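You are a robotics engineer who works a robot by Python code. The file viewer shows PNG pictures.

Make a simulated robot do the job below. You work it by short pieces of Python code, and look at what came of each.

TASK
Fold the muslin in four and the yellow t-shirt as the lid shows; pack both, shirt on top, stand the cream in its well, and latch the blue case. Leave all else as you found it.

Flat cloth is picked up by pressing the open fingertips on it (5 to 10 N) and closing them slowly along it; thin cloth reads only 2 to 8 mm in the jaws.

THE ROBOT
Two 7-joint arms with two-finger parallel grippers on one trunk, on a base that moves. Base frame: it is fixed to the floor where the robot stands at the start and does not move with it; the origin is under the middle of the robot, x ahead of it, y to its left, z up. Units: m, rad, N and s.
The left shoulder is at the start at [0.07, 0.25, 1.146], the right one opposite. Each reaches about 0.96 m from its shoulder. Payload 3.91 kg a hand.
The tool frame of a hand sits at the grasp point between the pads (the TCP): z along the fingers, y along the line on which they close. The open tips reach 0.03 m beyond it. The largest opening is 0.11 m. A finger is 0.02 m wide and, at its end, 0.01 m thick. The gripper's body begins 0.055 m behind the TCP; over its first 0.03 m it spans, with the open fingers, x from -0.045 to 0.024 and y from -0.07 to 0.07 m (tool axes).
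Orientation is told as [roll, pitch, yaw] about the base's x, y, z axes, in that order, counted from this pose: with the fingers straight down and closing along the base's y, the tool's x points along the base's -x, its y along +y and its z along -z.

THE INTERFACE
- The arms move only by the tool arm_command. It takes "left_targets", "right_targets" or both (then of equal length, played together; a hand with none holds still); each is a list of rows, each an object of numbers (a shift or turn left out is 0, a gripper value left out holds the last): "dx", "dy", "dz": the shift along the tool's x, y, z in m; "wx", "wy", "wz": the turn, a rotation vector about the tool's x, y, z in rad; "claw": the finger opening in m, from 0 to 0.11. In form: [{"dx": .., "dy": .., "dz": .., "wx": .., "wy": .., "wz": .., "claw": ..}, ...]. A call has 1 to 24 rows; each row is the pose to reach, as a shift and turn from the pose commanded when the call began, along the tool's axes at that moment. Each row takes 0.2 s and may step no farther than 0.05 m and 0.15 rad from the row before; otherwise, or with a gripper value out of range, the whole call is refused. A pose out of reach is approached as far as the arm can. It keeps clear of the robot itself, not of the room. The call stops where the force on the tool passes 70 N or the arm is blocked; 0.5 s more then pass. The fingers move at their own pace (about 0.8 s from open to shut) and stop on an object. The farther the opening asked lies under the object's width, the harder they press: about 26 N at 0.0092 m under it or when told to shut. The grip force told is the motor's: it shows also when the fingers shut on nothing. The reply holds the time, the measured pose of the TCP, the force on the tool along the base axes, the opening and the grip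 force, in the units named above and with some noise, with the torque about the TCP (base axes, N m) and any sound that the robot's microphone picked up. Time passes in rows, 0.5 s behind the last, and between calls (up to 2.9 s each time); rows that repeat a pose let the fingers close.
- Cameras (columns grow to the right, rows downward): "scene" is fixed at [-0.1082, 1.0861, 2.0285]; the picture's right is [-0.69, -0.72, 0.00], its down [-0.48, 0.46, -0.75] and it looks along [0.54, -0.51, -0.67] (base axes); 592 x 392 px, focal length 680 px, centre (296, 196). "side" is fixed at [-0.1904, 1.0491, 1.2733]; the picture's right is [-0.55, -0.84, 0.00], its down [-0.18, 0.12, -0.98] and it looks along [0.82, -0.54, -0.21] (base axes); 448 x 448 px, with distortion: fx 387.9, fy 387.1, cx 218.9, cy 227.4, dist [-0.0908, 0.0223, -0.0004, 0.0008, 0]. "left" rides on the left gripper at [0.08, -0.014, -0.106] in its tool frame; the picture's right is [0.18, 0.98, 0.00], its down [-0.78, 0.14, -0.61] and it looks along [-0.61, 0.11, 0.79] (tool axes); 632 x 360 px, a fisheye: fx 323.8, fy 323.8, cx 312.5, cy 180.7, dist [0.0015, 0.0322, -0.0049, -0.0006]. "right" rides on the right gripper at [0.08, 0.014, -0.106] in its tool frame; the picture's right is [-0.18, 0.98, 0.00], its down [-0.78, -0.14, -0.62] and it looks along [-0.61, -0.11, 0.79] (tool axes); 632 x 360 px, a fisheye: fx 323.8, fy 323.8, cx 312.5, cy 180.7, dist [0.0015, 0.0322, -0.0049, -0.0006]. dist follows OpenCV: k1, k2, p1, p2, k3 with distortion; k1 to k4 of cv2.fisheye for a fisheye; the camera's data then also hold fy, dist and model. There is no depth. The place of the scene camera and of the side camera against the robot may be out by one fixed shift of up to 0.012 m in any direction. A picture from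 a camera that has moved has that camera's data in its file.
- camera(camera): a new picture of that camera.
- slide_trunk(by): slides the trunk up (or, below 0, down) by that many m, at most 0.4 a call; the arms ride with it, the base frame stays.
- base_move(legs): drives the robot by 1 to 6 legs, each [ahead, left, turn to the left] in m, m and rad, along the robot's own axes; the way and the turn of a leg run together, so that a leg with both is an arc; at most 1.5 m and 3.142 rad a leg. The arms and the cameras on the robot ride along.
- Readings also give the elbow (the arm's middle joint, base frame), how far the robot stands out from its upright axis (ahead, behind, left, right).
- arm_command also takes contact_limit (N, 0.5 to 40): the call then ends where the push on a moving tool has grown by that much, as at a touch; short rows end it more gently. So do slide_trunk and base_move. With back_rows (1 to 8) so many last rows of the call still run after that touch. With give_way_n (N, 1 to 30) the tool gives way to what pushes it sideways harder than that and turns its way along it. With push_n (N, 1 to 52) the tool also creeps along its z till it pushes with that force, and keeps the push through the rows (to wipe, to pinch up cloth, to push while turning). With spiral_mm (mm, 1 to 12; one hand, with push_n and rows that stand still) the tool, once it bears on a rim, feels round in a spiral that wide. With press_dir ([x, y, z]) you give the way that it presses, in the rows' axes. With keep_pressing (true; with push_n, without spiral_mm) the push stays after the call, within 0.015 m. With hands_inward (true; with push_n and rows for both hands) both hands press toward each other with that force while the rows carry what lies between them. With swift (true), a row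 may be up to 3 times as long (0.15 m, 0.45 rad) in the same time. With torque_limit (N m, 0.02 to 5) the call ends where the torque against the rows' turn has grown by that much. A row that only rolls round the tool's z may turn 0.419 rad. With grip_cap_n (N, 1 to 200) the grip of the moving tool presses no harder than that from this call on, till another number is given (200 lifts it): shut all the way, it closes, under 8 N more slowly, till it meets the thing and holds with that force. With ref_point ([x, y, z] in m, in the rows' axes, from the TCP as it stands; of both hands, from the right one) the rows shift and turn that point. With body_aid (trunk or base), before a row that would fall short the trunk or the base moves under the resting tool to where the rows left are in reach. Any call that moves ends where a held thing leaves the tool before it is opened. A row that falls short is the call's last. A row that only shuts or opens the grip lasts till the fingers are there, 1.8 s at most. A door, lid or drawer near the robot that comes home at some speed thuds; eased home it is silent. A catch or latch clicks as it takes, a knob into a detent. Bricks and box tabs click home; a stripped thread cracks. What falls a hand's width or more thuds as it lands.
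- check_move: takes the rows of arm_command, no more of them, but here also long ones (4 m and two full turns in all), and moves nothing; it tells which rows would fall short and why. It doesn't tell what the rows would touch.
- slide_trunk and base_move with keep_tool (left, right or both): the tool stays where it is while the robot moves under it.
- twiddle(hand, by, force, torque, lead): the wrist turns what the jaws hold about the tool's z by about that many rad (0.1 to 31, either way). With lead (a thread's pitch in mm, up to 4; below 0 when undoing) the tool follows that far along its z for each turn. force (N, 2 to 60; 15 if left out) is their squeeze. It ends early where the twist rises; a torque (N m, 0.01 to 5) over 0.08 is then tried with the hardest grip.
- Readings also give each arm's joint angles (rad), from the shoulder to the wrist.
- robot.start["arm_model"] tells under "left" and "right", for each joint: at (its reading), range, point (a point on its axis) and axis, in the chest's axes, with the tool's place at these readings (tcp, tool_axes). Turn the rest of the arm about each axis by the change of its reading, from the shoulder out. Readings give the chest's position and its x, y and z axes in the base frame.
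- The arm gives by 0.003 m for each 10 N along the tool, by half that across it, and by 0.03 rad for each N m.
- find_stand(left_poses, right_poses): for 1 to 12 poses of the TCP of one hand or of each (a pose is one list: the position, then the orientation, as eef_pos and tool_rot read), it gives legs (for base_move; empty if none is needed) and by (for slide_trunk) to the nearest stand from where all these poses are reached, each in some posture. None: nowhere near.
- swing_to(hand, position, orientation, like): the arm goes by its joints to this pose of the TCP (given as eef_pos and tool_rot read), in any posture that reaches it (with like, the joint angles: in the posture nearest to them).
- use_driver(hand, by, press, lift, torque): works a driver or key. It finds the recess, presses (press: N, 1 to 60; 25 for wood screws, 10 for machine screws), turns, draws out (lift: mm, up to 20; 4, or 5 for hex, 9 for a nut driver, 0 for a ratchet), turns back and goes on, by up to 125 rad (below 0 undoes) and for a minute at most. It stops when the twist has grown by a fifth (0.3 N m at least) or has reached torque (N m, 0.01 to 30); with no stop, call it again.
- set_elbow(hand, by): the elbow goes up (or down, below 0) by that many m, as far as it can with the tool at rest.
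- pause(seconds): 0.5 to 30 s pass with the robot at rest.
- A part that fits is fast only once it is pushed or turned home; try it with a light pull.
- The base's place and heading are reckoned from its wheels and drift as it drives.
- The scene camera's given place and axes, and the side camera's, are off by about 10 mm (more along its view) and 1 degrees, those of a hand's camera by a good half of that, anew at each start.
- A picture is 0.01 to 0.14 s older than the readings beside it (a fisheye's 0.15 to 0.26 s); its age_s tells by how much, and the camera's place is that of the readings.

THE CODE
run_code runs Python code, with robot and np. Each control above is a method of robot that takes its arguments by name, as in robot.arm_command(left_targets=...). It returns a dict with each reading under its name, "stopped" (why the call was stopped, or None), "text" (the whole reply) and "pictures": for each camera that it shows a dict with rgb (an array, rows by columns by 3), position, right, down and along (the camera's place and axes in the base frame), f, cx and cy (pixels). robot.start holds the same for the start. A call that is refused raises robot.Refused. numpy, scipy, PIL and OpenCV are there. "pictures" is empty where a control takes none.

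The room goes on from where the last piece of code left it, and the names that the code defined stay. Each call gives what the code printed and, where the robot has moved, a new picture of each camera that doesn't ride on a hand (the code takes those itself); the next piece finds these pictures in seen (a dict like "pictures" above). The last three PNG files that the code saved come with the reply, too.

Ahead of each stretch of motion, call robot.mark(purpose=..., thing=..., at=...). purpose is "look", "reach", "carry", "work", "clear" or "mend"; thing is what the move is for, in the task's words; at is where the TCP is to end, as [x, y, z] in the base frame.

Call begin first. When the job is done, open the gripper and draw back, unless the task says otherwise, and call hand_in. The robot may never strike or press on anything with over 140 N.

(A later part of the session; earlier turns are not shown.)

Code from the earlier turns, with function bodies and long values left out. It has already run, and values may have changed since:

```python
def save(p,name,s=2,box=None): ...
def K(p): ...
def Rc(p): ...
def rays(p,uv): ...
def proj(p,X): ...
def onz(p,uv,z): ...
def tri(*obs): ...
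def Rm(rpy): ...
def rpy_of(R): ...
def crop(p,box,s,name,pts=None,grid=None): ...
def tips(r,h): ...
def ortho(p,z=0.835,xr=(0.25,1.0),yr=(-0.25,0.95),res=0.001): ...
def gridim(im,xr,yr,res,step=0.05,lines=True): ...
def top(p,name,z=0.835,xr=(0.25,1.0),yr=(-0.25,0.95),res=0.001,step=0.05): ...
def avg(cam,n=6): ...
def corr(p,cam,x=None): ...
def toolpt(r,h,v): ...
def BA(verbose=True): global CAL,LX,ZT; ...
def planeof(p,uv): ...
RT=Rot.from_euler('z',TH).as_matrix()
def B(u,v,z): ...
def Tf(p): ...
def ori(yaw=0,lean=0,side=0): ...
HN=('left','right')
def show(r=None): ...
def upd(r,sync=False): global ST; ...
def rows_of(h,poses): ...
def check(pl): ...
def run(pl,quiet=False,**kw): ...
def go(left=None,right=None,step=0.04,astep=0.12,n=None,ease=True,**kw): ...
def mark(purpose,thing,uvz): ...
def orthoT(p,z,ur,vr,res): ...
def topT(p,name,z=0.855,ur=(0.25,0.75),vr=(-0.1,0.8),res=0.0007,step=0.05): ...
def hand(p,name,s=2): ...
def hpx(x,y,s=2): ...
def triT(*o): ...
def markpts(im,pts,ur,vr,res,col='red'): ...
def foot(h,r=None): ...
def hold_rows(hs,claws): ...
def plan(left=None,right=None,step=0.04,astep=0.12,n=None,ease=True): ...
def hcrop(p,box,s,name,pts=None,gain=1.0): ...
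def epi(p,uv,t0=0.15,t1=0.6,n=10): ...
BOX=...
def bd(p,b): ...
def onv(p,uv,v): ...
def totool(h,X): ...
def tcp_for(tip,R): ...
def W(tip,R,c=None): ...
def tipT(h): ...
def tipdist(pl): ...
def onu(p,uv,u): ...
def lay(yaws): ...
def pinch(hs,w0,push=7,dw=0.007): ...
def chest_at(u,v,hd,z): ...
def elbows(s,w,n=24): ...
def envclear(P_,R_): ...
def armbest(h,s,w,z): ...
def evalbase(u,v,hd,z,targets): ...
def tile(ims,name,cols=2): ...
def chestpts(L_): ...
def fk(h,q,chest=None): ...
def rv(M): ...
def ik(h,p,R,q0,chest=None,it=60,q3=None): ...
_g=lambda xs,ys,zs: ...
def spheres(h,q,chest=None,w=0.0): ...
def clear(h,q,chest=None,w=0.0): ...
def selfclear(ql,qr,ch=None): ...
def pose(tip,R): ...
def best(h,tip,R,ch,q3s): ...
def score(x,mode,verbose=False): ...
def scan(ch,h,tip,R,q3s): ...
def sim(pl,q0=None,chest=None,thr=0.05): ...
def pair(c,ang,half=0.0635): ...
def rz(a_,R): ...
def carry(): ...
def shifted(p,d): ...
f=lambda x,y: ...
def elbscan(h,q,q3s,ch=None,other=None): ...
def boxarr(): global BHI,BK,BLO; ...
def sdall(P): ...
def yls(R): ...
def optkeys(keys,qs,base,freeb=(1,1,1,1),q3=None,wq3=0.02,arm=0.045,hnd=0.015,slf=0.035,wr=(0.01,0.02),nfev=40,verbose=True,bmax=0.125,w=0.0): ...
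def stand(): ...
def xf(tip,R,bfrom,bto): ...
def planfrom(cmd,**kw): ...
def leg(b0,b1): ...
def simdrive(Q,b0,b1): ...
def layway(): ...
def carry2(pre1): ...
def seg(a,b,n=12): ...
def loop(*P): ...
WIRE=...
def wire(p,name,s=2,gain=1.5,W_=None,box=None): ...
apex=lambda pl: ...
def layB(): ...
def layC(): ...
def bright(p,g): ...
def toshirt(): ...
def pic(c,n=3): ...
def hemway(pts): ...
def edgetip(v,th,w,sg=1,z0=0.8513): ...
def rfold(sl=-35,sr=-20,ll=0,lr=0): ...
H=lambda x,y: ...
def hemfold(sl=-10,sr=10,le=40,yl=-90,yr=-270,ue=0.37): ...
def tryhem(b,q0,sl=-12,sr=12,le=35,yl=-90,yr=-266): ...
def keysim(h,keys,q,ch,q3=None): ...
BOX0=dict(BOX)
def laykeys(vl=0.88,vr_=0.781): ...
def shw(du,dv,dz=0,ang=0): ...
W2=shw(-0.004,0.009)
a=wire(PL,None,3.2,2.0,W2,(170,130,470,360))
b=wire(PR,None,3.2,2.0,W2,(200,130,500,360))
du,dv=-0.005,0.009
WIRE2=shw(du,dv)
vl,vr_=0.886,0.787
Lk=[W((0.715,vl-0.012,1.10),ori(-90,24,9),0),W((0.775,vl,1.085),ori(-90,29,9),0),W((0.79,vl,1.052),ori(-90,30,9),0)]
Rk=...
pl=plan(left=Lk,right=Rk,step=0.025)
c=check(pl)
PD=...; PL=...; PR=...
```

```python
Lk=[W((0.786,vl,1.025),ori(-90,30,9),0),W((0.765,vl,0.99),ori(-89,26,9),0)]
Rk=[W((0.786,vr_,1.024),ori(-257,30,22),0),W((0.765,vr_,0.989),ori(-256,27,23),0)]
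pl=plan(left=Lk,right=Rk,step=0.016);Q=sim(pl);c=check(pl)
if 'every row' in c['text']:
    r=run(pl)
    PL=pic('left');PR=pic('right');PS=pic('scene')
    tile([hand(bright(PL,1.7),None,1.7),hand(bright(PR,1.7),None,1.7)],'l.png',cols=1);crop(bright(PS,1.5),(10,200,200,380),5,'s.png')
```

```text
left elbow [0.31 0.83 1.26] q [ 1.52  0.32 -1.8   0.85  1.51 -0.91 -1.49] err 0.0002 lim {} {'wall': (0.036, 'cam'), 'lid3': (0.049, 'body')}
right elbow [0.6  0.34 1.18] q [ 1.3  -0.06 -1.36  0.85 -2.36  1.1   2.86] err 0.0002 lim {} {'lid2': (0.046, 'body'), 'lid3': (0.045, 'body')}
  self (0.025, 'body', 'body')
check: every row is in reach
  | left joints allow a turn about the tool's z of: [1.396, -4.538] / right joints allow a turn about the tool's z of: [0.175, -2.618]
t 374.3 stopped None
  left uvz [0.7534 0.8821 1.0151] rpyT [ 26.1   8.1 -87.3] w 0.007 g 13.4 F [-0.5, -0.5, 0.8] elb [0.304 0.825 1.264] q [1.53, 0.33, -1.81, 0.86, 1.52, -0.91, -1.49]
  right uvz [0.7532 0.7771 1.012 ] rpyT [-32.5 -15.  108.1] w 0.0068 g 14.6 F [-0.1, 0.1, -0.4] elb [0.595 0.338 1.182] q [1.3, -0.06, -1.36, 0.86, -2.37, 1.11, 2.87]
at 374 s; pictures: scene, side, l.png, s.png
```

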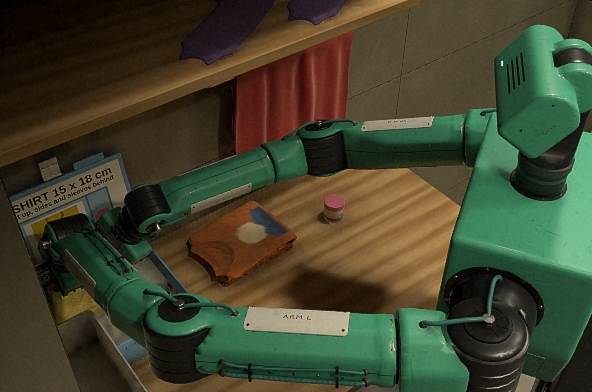

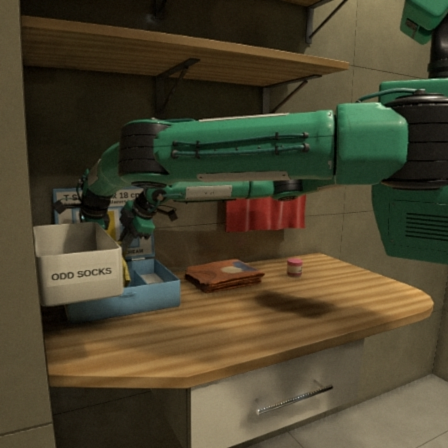

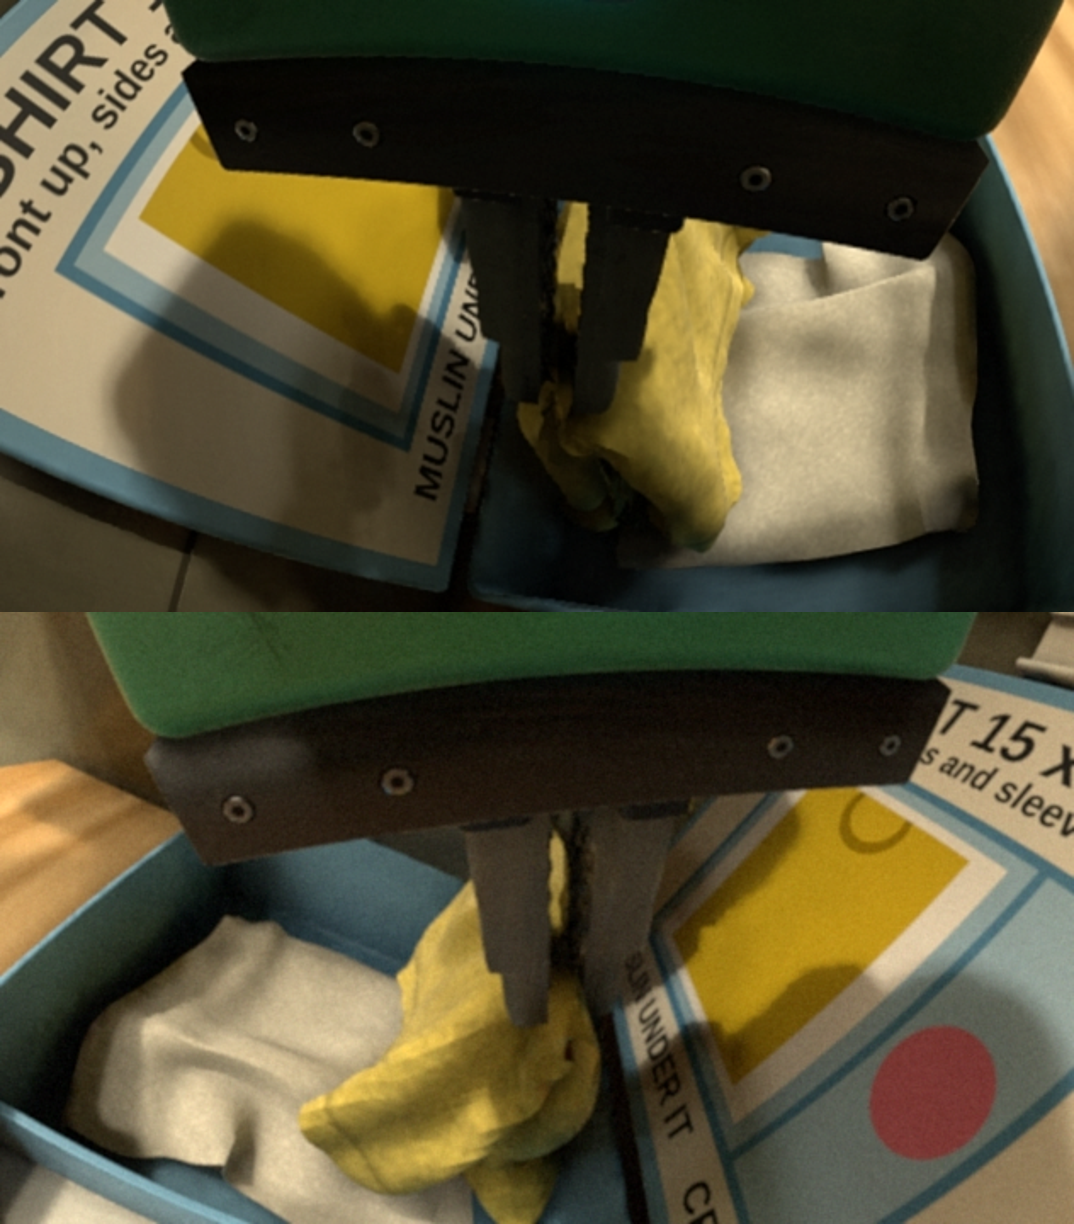

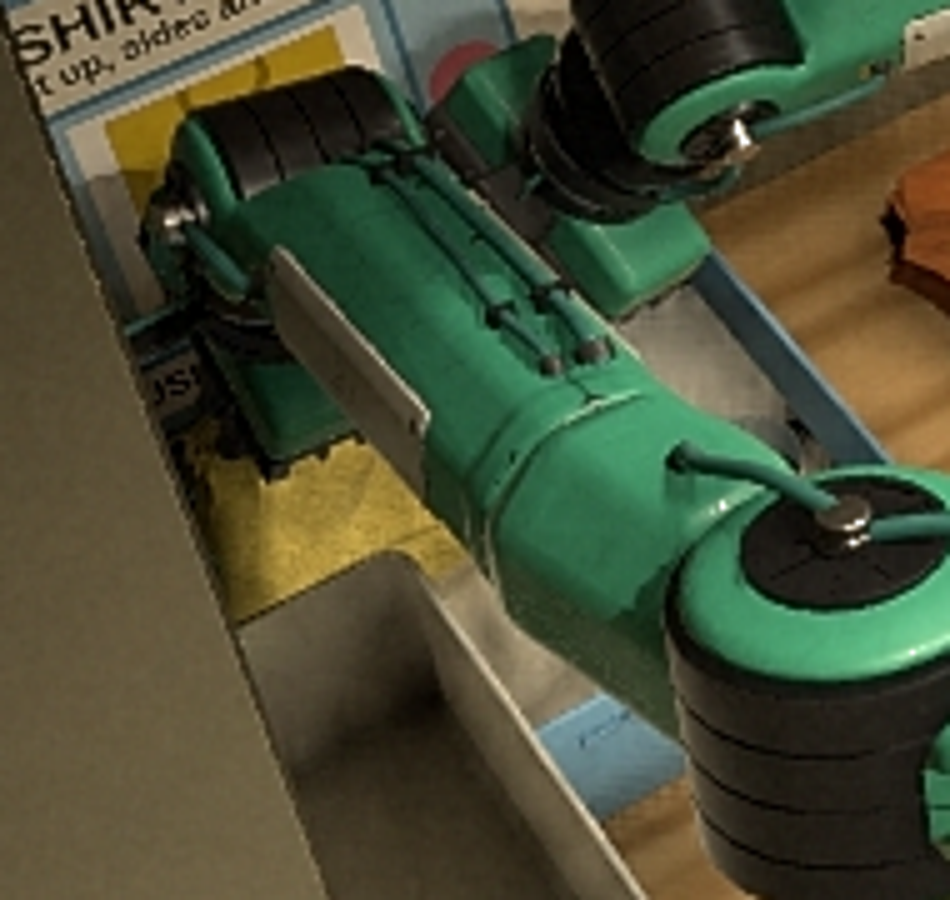

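```python
Lk=[W((0.725,vl,0.967),ori(-89,17,10),0),W((0.69,vl,0.937),ori(-89,7,13),0),W((0.663,vl,0.903),ori(-88,-1,17),0)]
Rk=[W((0.726,vr_,0.966),ori(-256,20,24),0),W((0.691,vr_,0.937),ori(-257,12,26),0),W((0.665,vr_,0.904),ori(-257,6,29),0)]
pl=plan(left=Lk,right=Rk,step=0.018);Q=sim(pl);c=check(pl)
if 'every row' in c['text']:
    r=run(pl,contact_limit=10)
    PL=pic('left');PR=pic('right');PS=pic('scene')
    tile([hand(bright(PL,1.7),None,1.7),hand(bright(PR,1.7),None,1.7)],'l.png',cols=1);crop(bright(PS,1.5),(10,200,200,380),5,'s.png')
    ur=(0.58,0.87);vr=(0.69,0.98);res=0.0004
    tile([markpts(topT(bright(p,1.6),None,z=0.89,ur=ur,vr=vr,res=res,step=0.02),foot('left')+foot('right'),ur,vr,res) for p in(PL,PR)],'a.png')
```

```text
left elbow [0.32 0.81 1.24] q [ 1.49  0.27 -1.98  0.86  1.49 -1.24 -1.4 ] err 0.0002 lim {} {'bin': (0.016, 'body'), 'wall': (0.037, 'cam'), 'cfront': (0.037, 'finger')}
right elbow [0.58 0.32 1.11] q [ 1.12 -0.02 -1.26  0.96 -2.17  1.03  2.81] err 0.0002 lim {} {'cfront': (0.028, 'body'), 'cright': (0.044, 'cam'), 'div': (0.032, 'finger')}
  self (0.021, 'body', 'body')
check: every row is in reach
  | left joints allow a turn about the tool's z of: [1.571, -4.363] / right joints allow a turn about the tool's z of: [0.524, -2.443]
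t 379.8 stopped None
  left uvz [0.6643 0.8773 0.9315] rpyT [ -0.3  16.8 -88.2] w 0.007 g 13.8 F [-0.4, -0.9, 1.6] elb [0.316 0.813 1.247] q [1.49, 0.28, -1.96, 0.88, 1.47, -1.24, -1.39]
  right uvz [0.6627 0.7737 0.929 ] rpyT [-13.3 -26.7 105.9] w 0.0068 g 14.3 F [0.6, 1.2, -0.5] elb [0.582 0.313 1.114] q [1.11, -0.02, -1.26, 0.97, -2.18, 1.04, 2.83]
at 380 s; pictures: scene, side, l.png, s.png, a.png
```

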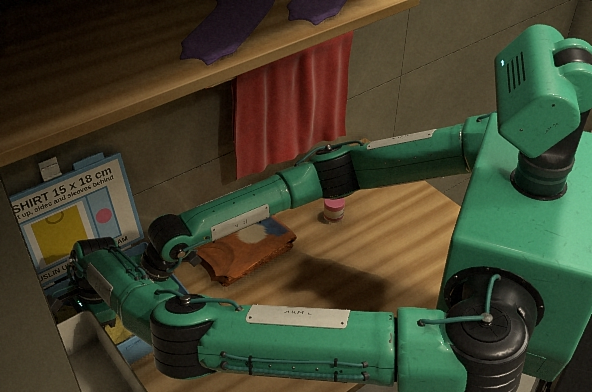

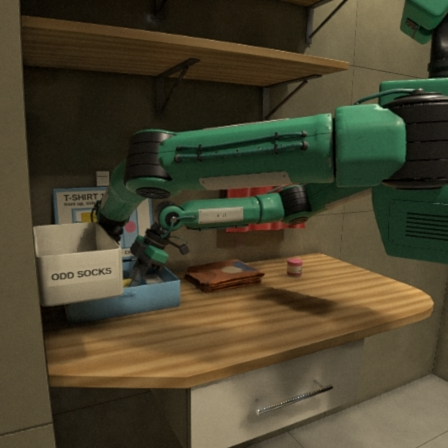

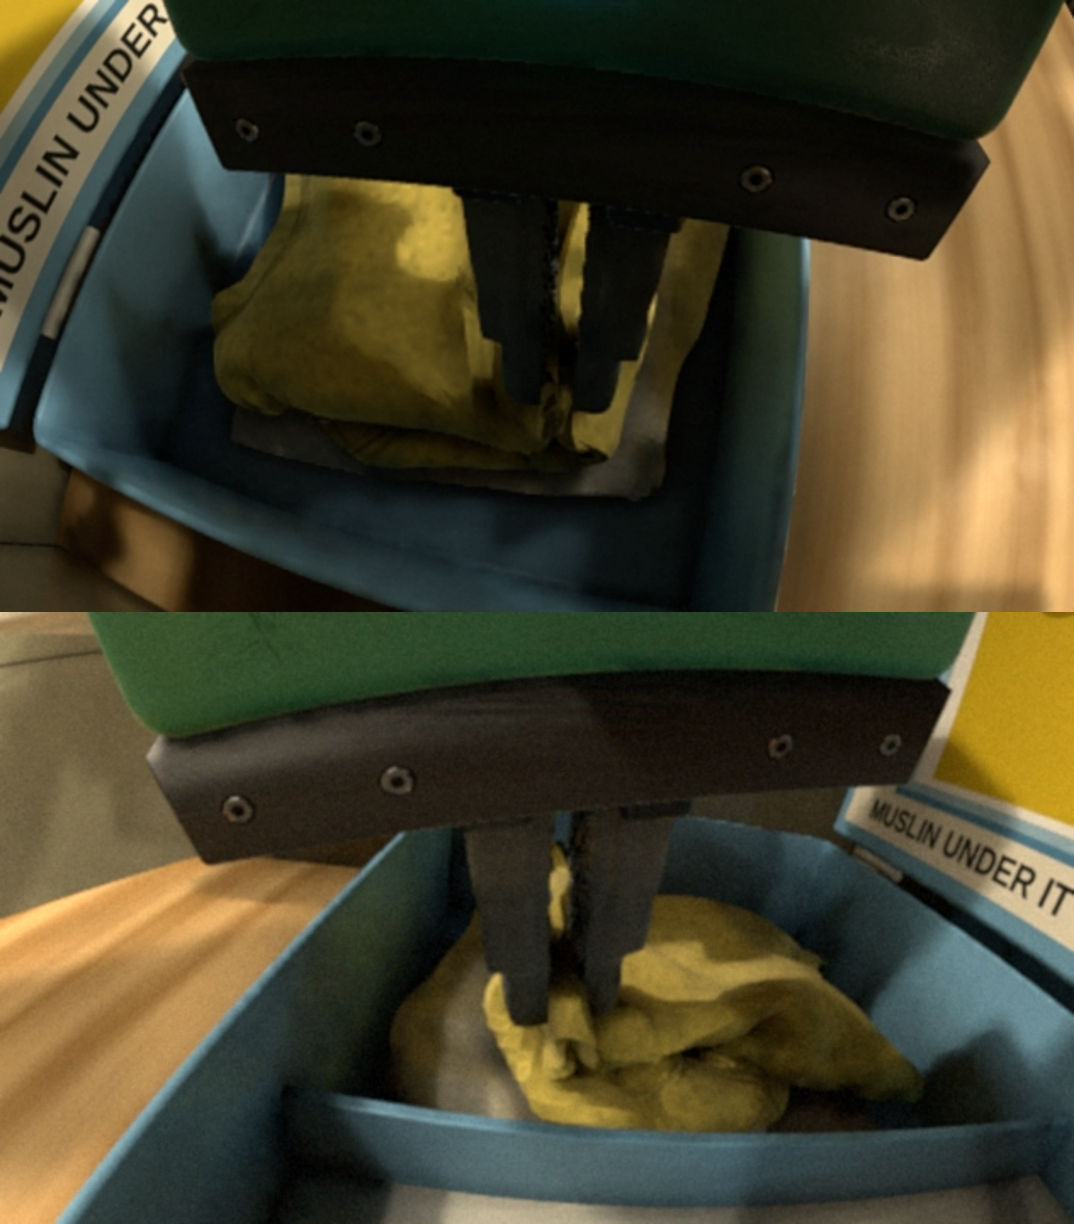

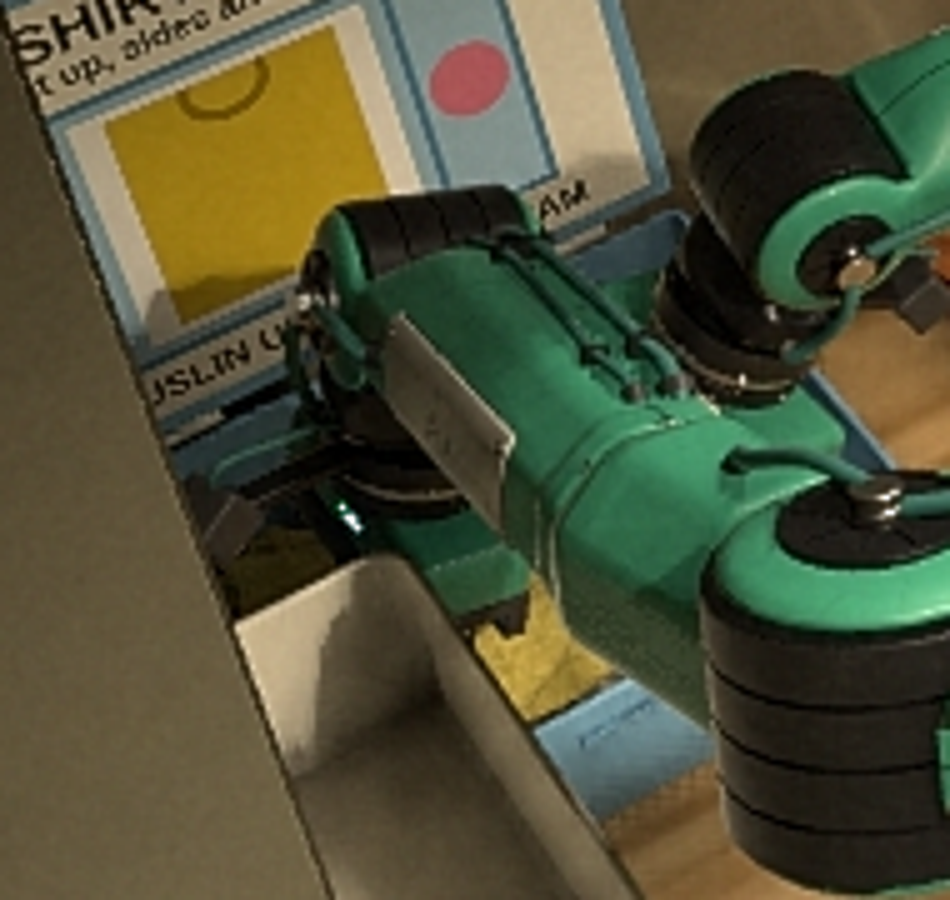

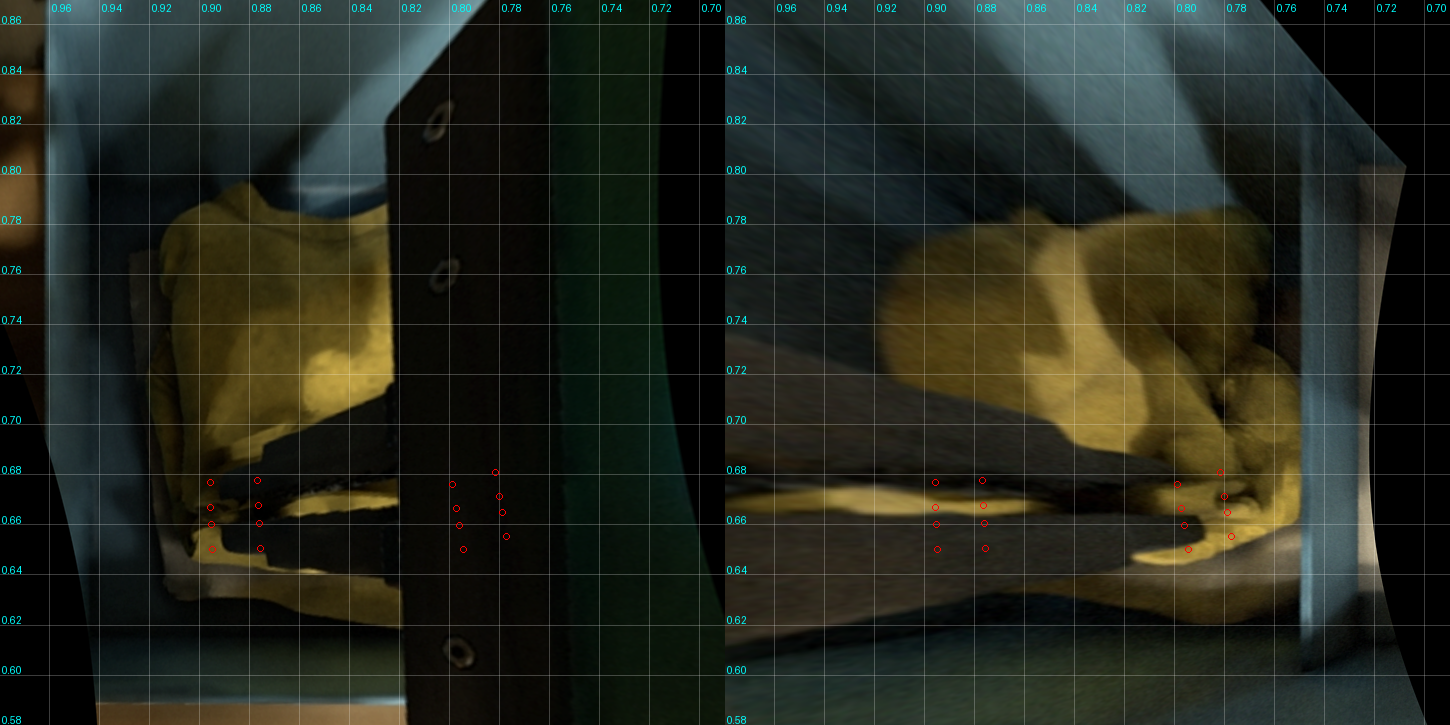

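```python
p1=plan(left=[W((0.657,vl,0.898),ori(-88,-4,17),0)],right=[W((0.657,vr_-0.002,0.899),ori(-258,3,28),0)],n=2,ease=False)
last={h:p1[h][-1] for h in HN}
for h in HN: p1[h]+= [(last[h][0],last[h][1],0.02)]*2
p2=planfrom({h:p1[h][-1] for h in HN},left=[W((0.655,vl-0.008,0.922),ori(-88,-5,17),0.022),W((0.656,vl-0.018,0.95),ori(-88,-3,16),0.022),W((0.675,vl-0.022,0.99),ori(-90,6,12),0.022)],
  right=[W((0.653,vr_-0.015,0.922),ori(-258,3,28),0.022),W((0.652,vr_-0.032,0.95),ori(-257,3,26),0.022),W((0.665,vr_-0.06,0.99),ori(-250,4,18),0.03)],step=0.02)
pl={h:p1[h]+p2[h] for h in HN}
Q=sim(pl);c=check(pl)
if 'every row' in c['text']:
    mark('clear','yellow t-shirt',(0.672,0.858,1.02))
    r=run(pl)
    PL=pic('left');PR=pic('right');PS=pic('scene')
    tile([hand(bright(PL,1.7),None,1.7),hand(bright(PR,1.7),None,1.7)],'l.png',cols=1)
    tile([topT(bright(p,1.6),None,z=0.885,ur=ur,vr=vr,res=res,step=0.02) for p in(PL,PR)],'a.png')
```

```text
left elbow [0.29 0.84 1.29] q [ 1.6   0.37 -1.89  1.05  1.52 -1.25 -1.39] err 0.0002 lim {} {'bin': (0.014, 'body'), 'cfront': (0.022, 'finger')}
right elbow [0.62 0.29 1.16] q [ 1.24  0.08 -1.25  1.16 -2.05  1.37  2.76] err 0.0001 lim {} {'cfront': (0.017, 'finger'), 'cright': (0.042, 'cam'), 'div': (0.026, 'finger')}
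  self (0.021, 'body', 'body')
check: every row is in reach
  | left joints allow a turn about the tool's z of: [1.571, -4.363] / right joints allow a turn about the tool's z of: [0.524, -5.76]
t 382.7 stopped None
  left uvz [0.6727 0.8587 1.0183] rpyT [  5.9  12.1 -89.6] w 0.0232 g 0.1 F [-0.3, 0.4, 0.6] elb [0.29  0.839 1.295] q [1.61, 0.38, -1.89, 1.06, 1.52, -1.25, -1.38]
  right uvz [0.664  0.7193 1.0176] rpyT [ -9.9 -15.1 111.4] w 0.0308 g 0.1 F [0.3, 0.0, 0.0] elb [0.619 0.291 1.164] q [1.24, 0.08, -1.25, 1.16, -2.05, 1.38, 2.77]
at 383 s; pictures: scene, side, l.png, a.png
```

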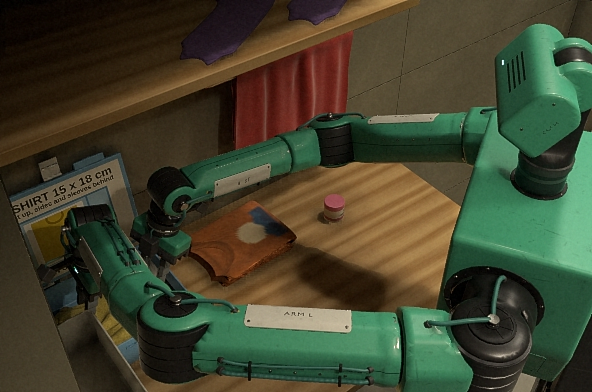

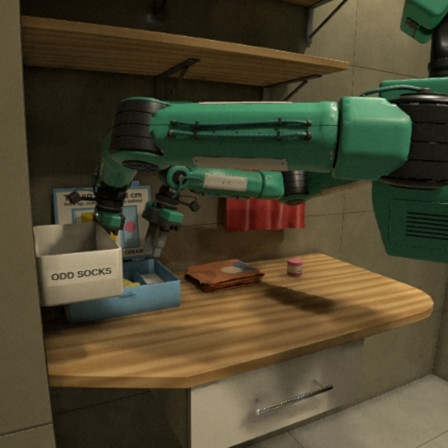

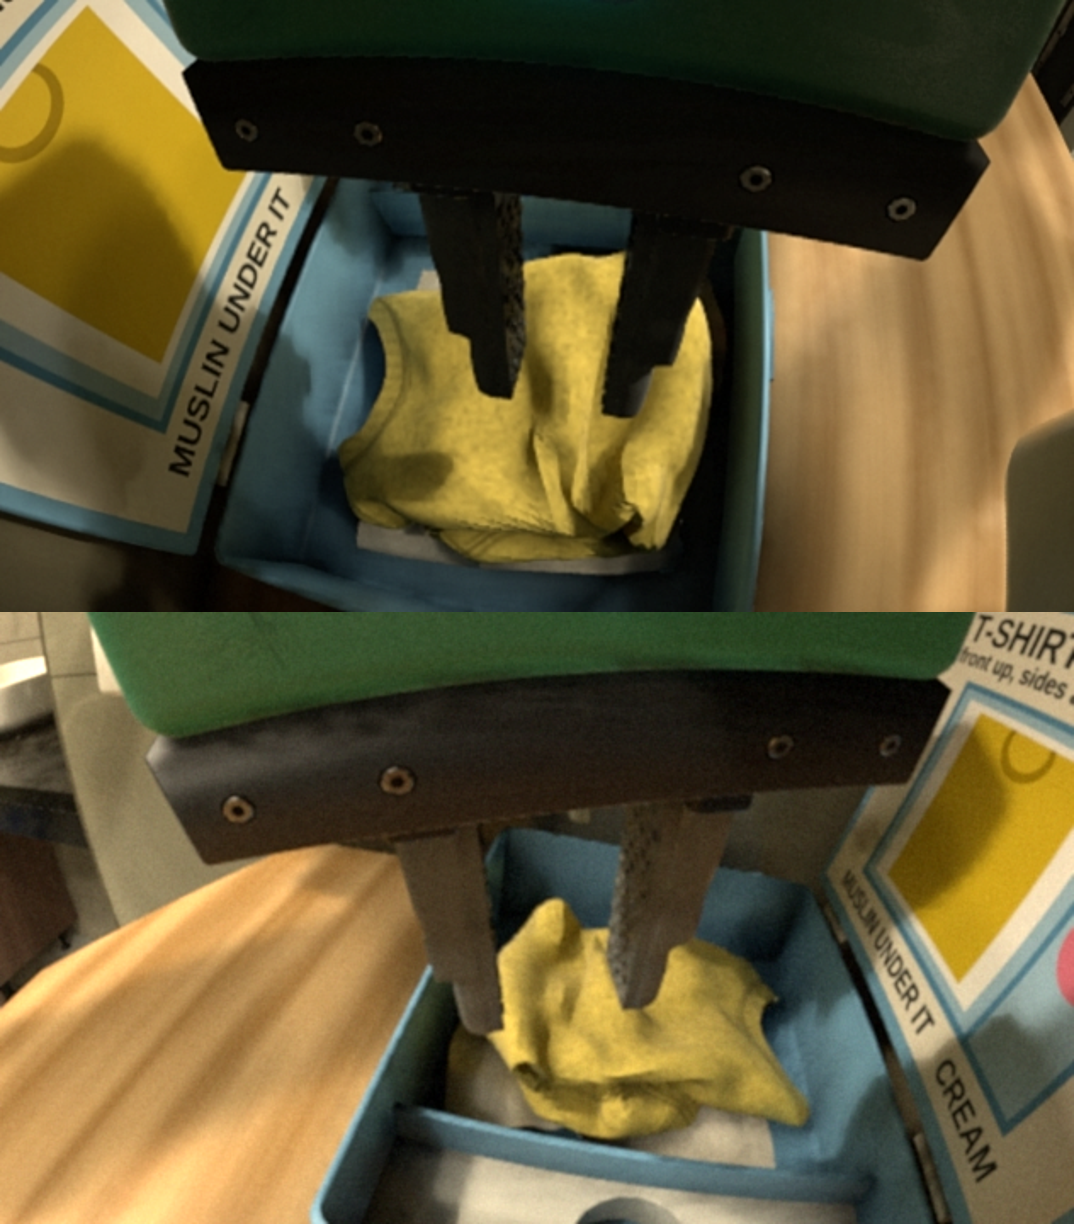

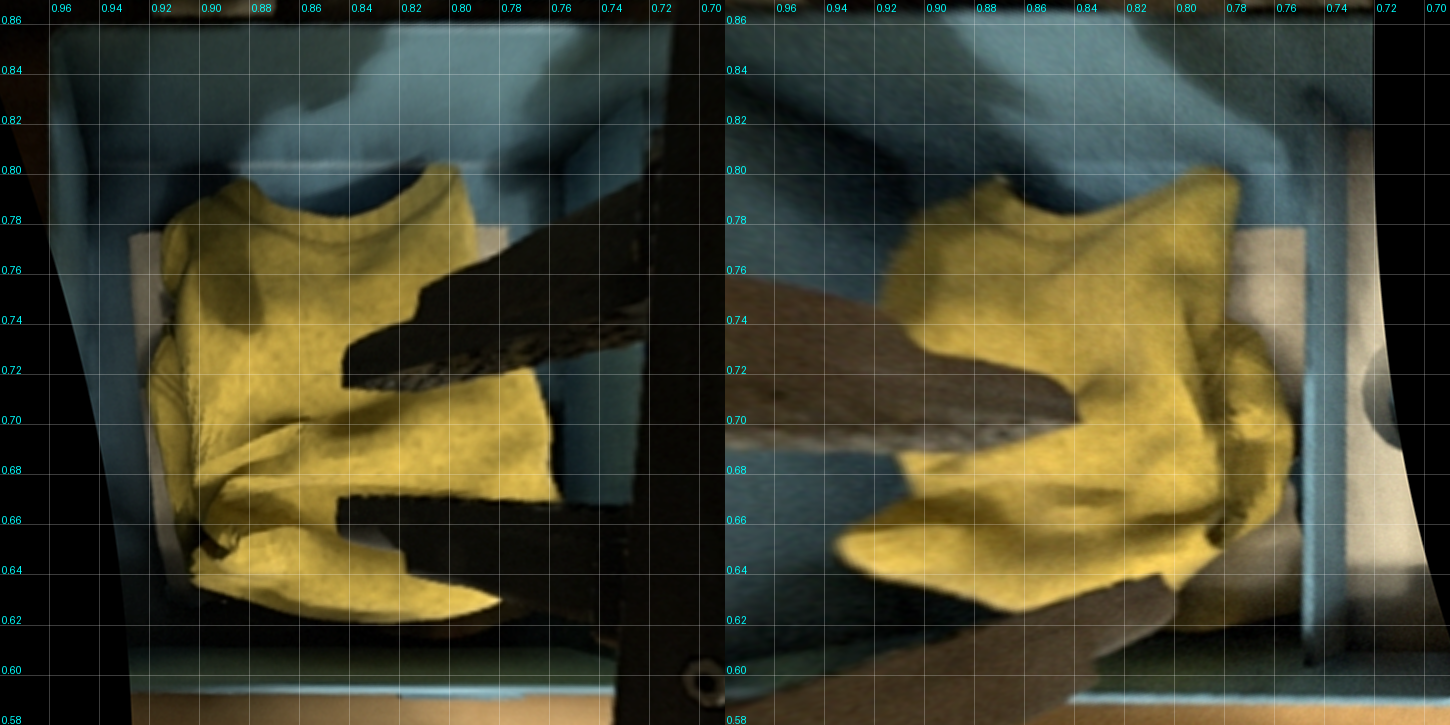

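```python
PL=pic('left',6);PR=pic('right',6);PS=pic('scene',5);PD=pic('side',5)
hcrop(PL,(185,130,455,350),4.5,'l.png',gain=1.5);hcrop(PR,(245,140,495,330),4.8,'r.png',gain=1.6)
tile([crop(bright(PS,1.4),(60,280,160,380),6,None,grid=10),crop(bright(PD,1.5),(100,240,200,320),6,None,grid=10)],'s.png')
```

```text
at 383 s; pictures: l.png, r.png, s.png
```

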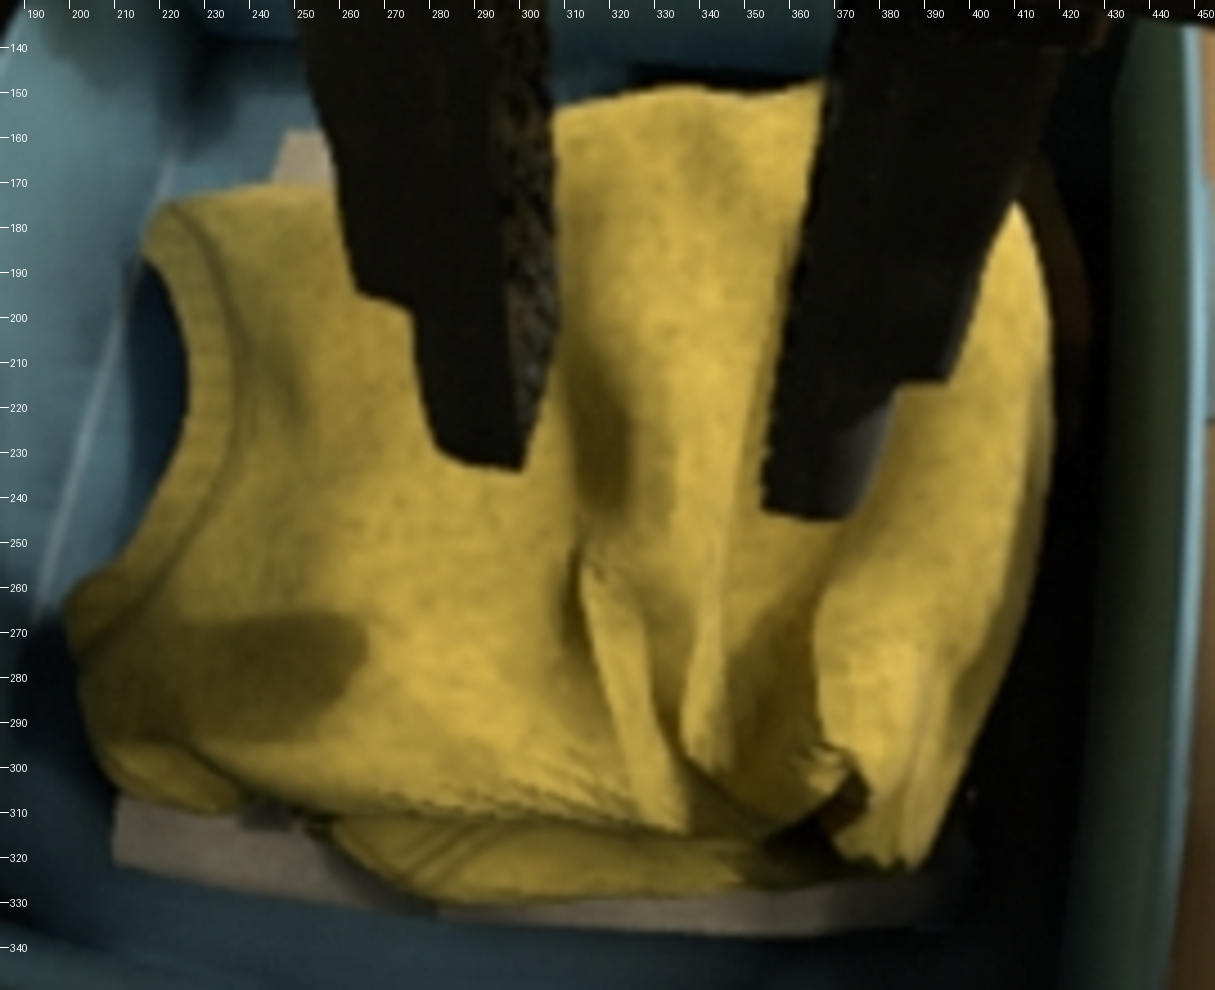

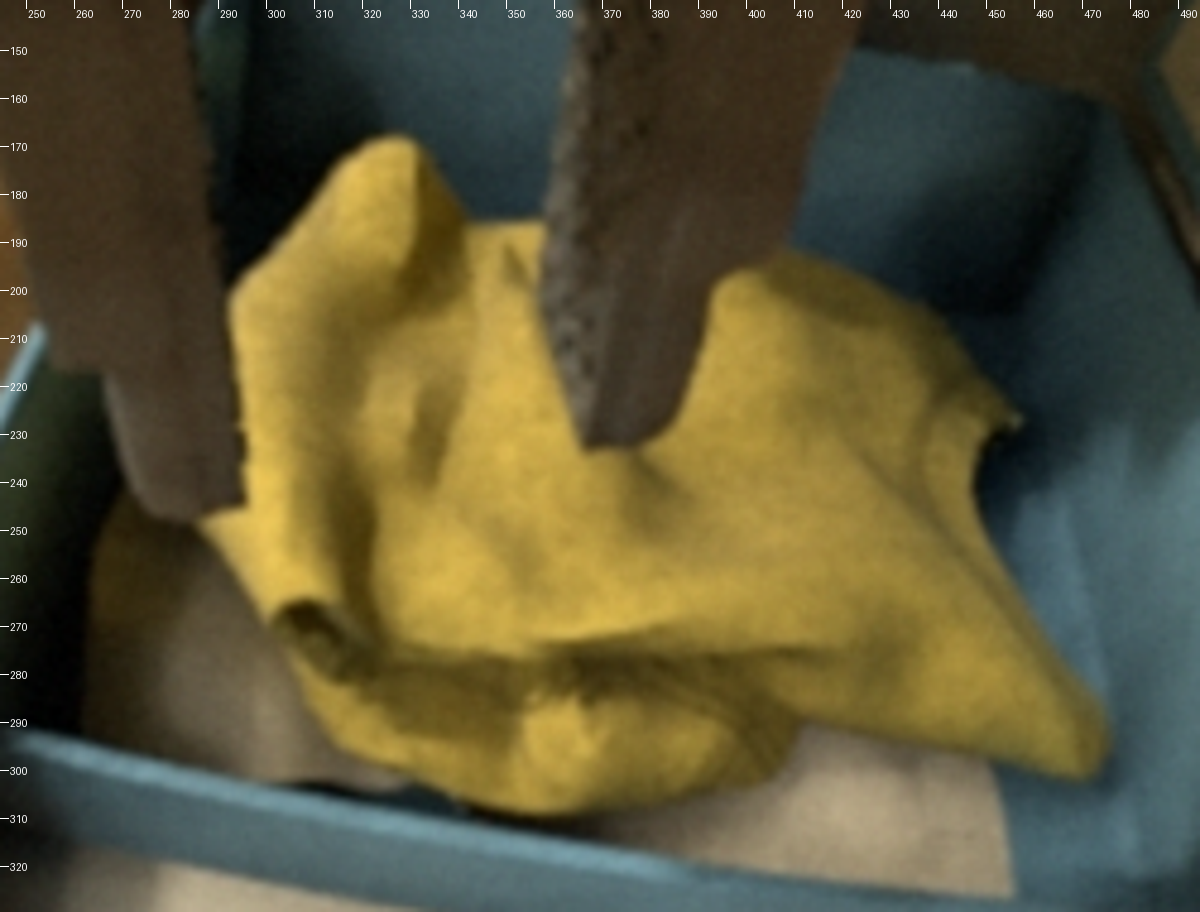

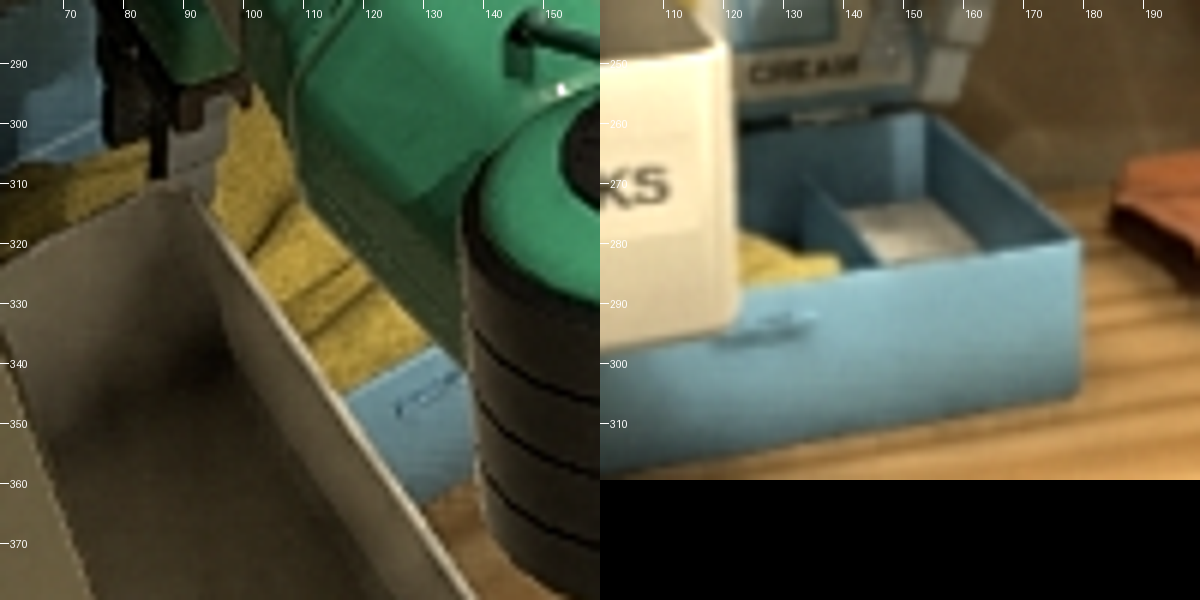

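```python
for n_,a,b in(('Lneck',(199,263),(456,227)),('Rneck',(217,186),(474,290)),('lump',(380,280),(326,170)),('collar mid',(226,215),(448,245))):
    print(n_,triT((PL,H(*a)),(PR,H(*b))))
from scipy.ndimage import gaussian_filter as gf
import matplotlib
def sweep(pa,pb,ur,vr,res=0.001,zs=np.arange(0.855,0.94,0.002),s=7):
    sc=[]
    for z in zs:
        A=np.array(orthoT(pa,z,ur,vr,res)).astype(float);Bm=np.array(orthoT(pb,z,ur,vr,res)).astype(float)
        ma=(A[...,0]>1.6*A[...,2])&(A[...,0]>35);mb=(Bm[...,0]>1.6*Bm[...,2])&(Bm[...,0]>35)&(Bm[...,1]>0.72*Bm[...,0]);m=(ma&mb).astype(float)
        a=np.log(A[...,:2].sum(2)+5);b=np.log(Bm[...,:2].sum(2)+5);w=gf(m,s)+1e-6
        E=lambda x:gf(x*m,s)/w
        n=(E(a*b)-E(a)*E(b))/np.sqrt((E(a*a)-E(a)**2+1e-4)*(E(b*b)-E(b)**2+1e-4));sc.append(n*(w>0.5))
    sc=np.array(sc);return zs[sc.argmax(0)],sc.max(0)
ur=(0.60,0.84);vr=(0.74,0.94)
Z,Sx=sweep(PL,PR,ur,vr)
print('     ',' '.join('%5.2f'%v for v in np.arange(0.92,0.755,-0.01)))
for u in np.arange(0.82,0.615,-0.01):
    i=int((ur[1]-u)/0.001);print('%5.2f'%u,' '.join(('%5.0f'%(1000*Z[i,int((vr[1]-v)/0.001)]) if Sx[i,int((vr[1]-v)/0.001)]>0.7 else '    .') for v in np.arange(0.92,0.755,-0.01)))
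```

```text
Lneck (array([0.8042, 0.8814, 0.8755]), [0.0001, 0.0001])
Rneck (array([0.8133, 0.8017, 0.8681]), [0.0001, 0.0001])
lump (array([0.6506, 0.8778, 0.9197]), [0.0024, 0.0024])
collar mid (array([0.7827, 0.8368, 0.8886]), [0.0005, 0.0005])
Traceback (most recent call last):
  File "code186", line 5, in <module>
    import matplotlib
ModuleNotFoundError: No module named 'matplotlib'
at 383 s; pictures: none, as the robot has not moved
```

```python
def sweep(pa,pb,ur,vr,res=0.001,zs=np.arange(0.855,0.94,0.002),s=7):
    sc=[]
    for z in zs:
        A=np.array(orthoT(pa,z,ur,vr,res)).astype(float);Bm=np.array(orthoT(pb,z,ur,vr,res)).astype(float)
        ma=(A[...,0]>1.6*A[...,2])&(A[...,0]>35);mb=(Bm[...,0]>1.6*Bm[...,2])&(Bm[...,0]>35)&(Bm[...,1]>0.72*Bm[...,0]);m=(ma&mb).astype(float)
        a=np.log(A[...,:2].sum(2)+5);b=np.log(Bm[...,:2].sum(2)+5);w=gf(m,s)+1e-6
        E=lambda x:gf(x*m,s)/w
        n=(E(a*b)-E(a)*E(b))/np.sqrt((E(a*a)-E(a)**2+1e-4)*(E(b*b)-E(b)**2+1e-4));sc.append(n*(w>0.5))
    sc=np.array(sc);return zs[sc.argmax(0)],sc.max(0)
ur=(0.60,0.84);vr=(0.74,0.94)
Z,Sx=sweep(PL,PR,ur,vr)
def prz(Z,Sx,thr=0.7):
    print('     ',' '.join('%5.2f'%v for v in np.arange(0.92,0.755,-0.01)))
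    for u in np.arange(0.82,0.615,-0.01):
        i=int((ur[1]-u)/0.001);print('%5.2f'%u,' '.join(('%5.0f'%(1000*Z[i,int((vr[1]-v)/0.001)]) if Sx[i,int((vr[1]-v)/0.001)]>thr else '    .') for v in np.arange(0.92,0.755,-0.01)))
prz(Z,Sx)
tile([topT(bright(p,1.6),None,z=z,ur=ur,vr=vr,res=0.0004,step=0.02) for z in(0.875,0.905) for p in(PL,PR)],'a.png',cols=4)
```

```text
0.92  0.91  0.90  0.89  0.88  0.87  0.86  0.85  0.84  0.83  0.82  0.81  0.80  0.79  0.78  0.77  0.76
 0.82     .     .     .     .     .     .     .     .     .     .     .     .     .     .     .     .     .
 0.81     .     .     .     .     .     .     .     .     .     .     .     .     .     .     .     .     .
 0.80     .     .     .     .     .     .     .     .     .     .     .     .     .     .     .     .     .
 0.79     .     .     .     .     .   881     .     .     .     .     .     .   885     .     .     .     .
 0.78     .     .     .     .   883   883   883   883     .     .   889   889   889     .     .     .     .
 0.77     .     .     .   893   895   895   885     .     .     .   889   889     .     .     .     .     .
 0.76     .     .     .   865   895   895     .   859   893   893   893     .     .     .     .     .     .
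 0.75     .     .     .   865   867   897   897   893   893   895     .     .     .     .     .     .     .
 0.74     .     .     .     .     .   901   899   897     .     .     .     .     .     .     .     .     .
 0.73     .     .     .     .     .     .     .     .     .     .     .     .     .     .     .     .     .
 0.72     .     .     .     .     .     .     .     .     .     .     .     .     .     .     .     .     .
 0.71     .     .     .     .     .     .     .     .     .     .   899   899   903     .     .     .     .
 0.70     .     .     .     .     .     .     .     .     .   899   899   899   905   905   905     .     .
 0.69     .     .     .     .     .     .     .     .   909   907   903   903   905   905     .     .     .
 0.68     .     .     .     .     .     .     .   923   931   895   895   905   905     .     .     .     .
 0.67     .     .     .   893   893   891   891   891   927   931   937   907   905     .   905     .     .
 0.66     .     .     .   903   915   893   895     .     .     .     .     .     .     .     .     .     .
 0.65     .     .     .     .     .   901   899   901   903     .     .     .     .     .     .     .     .
 0.64     .     .     .     .     .     .     .   897     .     .     .     .     .     .     .     .     .
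 0.63     .     .     .     .     .     .   895   897     .     .     .     .     .     .     .     .     .
 0.62     .     .     .     .     .     .     .     .     .     .     .     .     .     .     .     .     .
at 383 s; pictures: a.png
```

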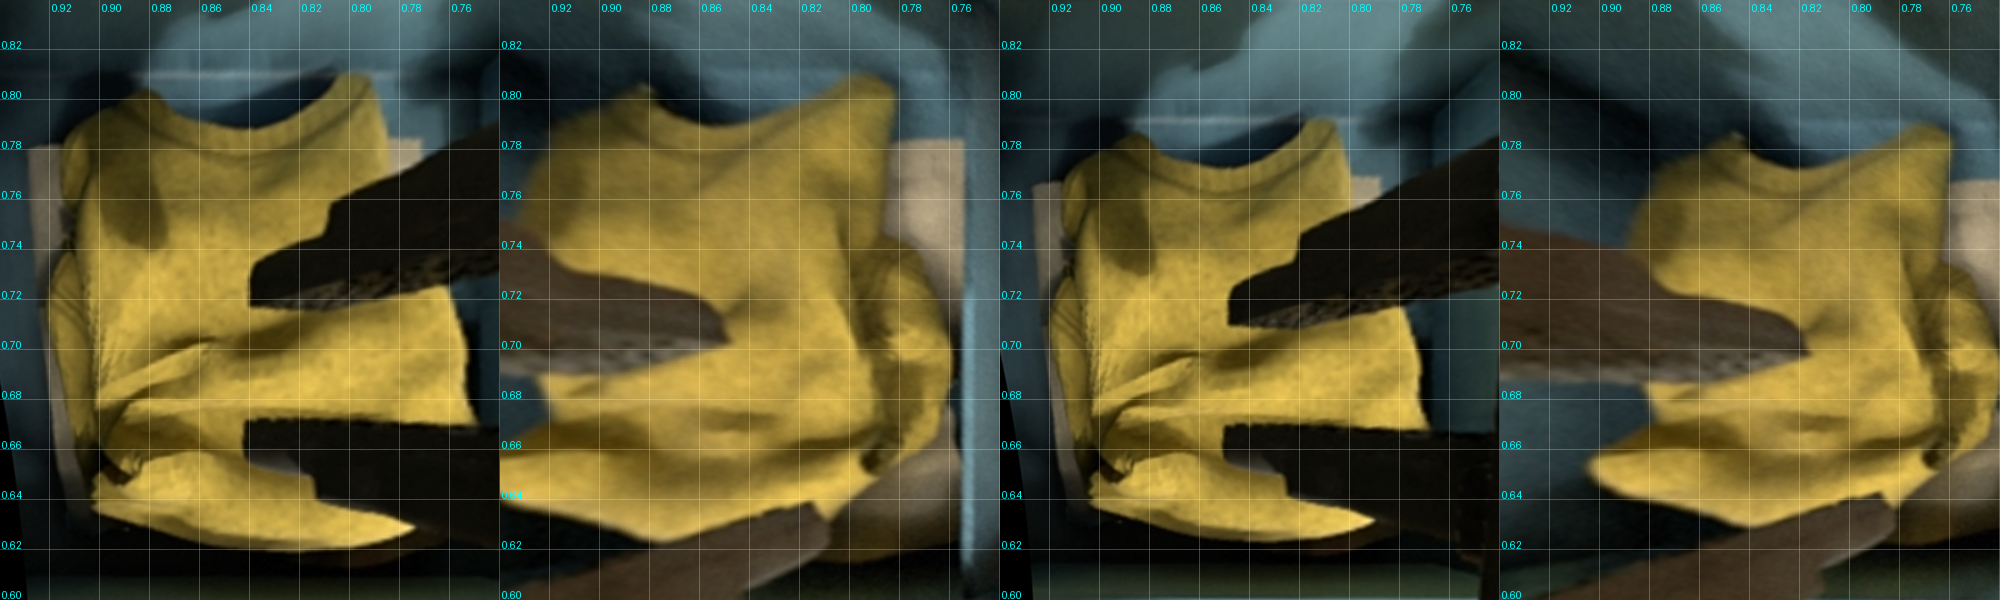

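```python
SC1=(PL,PR)
Lk=[W((0.674,0.876,0.935),ori(-88,-4,19),0.0),W((0.668,0.881,0.899),ori(-88,-7,22),0),W((0.654,0.883,0.892),ori(-88,-9,23),0),W((0.641,0.884,0.886),ori(-88,-11,24),0)]
Rk=[W((0.677,0.775,0.937),ori(-256,3,29),0.0),W((0.672,0.788,0.900),ori(-258,1,32),0),W((0.658,0.786,0.893),ori(-259,-1,33),0),W((0.645,0.785,0.888),ori(-260,-4,33),0)]
pl=plan(left=Lk,right=Rk,step=0.018);Q=sim(pl);c=check(pl);print(len(pl['left']))
```

```text
left elbow [0.34 0.78 1.23] q [ 1.45  0.18 -2.05  0.77  1.44 -1.38 -1.38] err 0.0002 lim {} {'bin': (0.022, 'body'), 'cfront': (0.02, 'finger')}
right elbow [0.58 0.3  1.09] q [ 1.04 -0.01 -1.17  0.94 -2.03  1.    2.72] err 0.0 lim {} {'cfront': (0.019, 'finger'), 'cright': (0.025, 'cam'), 'div': (0.021, 'finger')}
  self (0.012, 'wrist', 'body')
check: every row is in reach
9
at 383 s; pictures: scene, side
```

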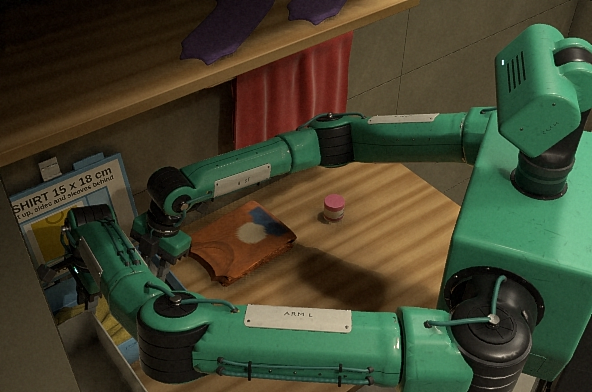

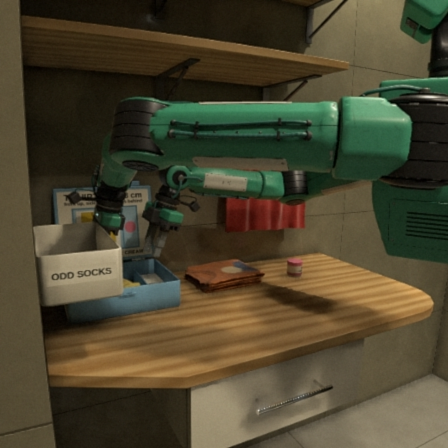

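```python
Lk=[W((0.674,0.876,0.935),ori(-88,-4,17),0.0),W((0.668,0.881,0.899),ori(-88,-8,19),0),W((0.654,0.883,0.892),ori(-88,-10,20),0),W((0.641,0.884,0.886),ori(-88,-12,20),0)]
Rk=[W((0.677,0.772,0.937),ori(-256,3,28),0.0),W((0.672,0.786,0.900),ori(-258,1,32),0),W((0.658,0.785,0.893),ori(-259,-1,33),0),W((0.645,0.784,0.888),ori(-260,-4,33),0)]
pl=plan(left=Lk,right=Rk,step=0.014);Q=sim(pl);c=check(pl)
if 'every row' in c['text']:
    mark('work','yellow t-shirt',(0.647,0.874,0.914))
    r=run(pl)
    PL=pic('left');PR=pic('right')
    tile([hand(bright(PL,1.7),None,1.7),hand(bright(PR,1.7),None,1.7)],'l.png',cols=1)
```

```text
left elbow [0.34 0.78 1.23] q [ 1.44  0.17 -2.01  0.71  1.49 -1.39 -1.46] err 0.0001 lim {} {'bin': (0.021, 'body'), 'cfront': (0.02, 'finger')}
right elbow [0.58 0.3  1.09] q [ 1.04 -0.01 -1.17  0.94 -2.03  1.    2.72] err 0.0002 lim {} {'cfront': (0.019, 'finger'), 'cright': (0.026, 'cam'), 'div': (0.02, 'finger')}
  self (0.019, 'body', 'body')
check: every row is in reach
  | left joints allow a turn about the tool's z of: [1.396, -4.363] / right joints allow a turn about the tool's z of: [0.349, -2.443]
t 385.3 stopped None
  left uvz [0.6482 0.8747 0.9126] rpyT [-11.9  20.1 -90.3] w 0.0 g 18.2 F [0.0, 0.9, 1.2] elb [0.339 0.783 1.229] q [1.45, 0.18, -2.01, 0.73, 1.48, -1.4, -1.45]
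  right uvz [0.6483 0.7682 0.9125] rpyT [ -1.8 -33.2 100.4] w 0.0 g 20.3 F [-0.4, -0.8, 0.4] elb [0.576 0.3   1.091] q [1.04, -0.0, -1.17, 0.96, -2.04, 1.01, 2.74]
at 385 s; pictures: scene, side, l.png
```

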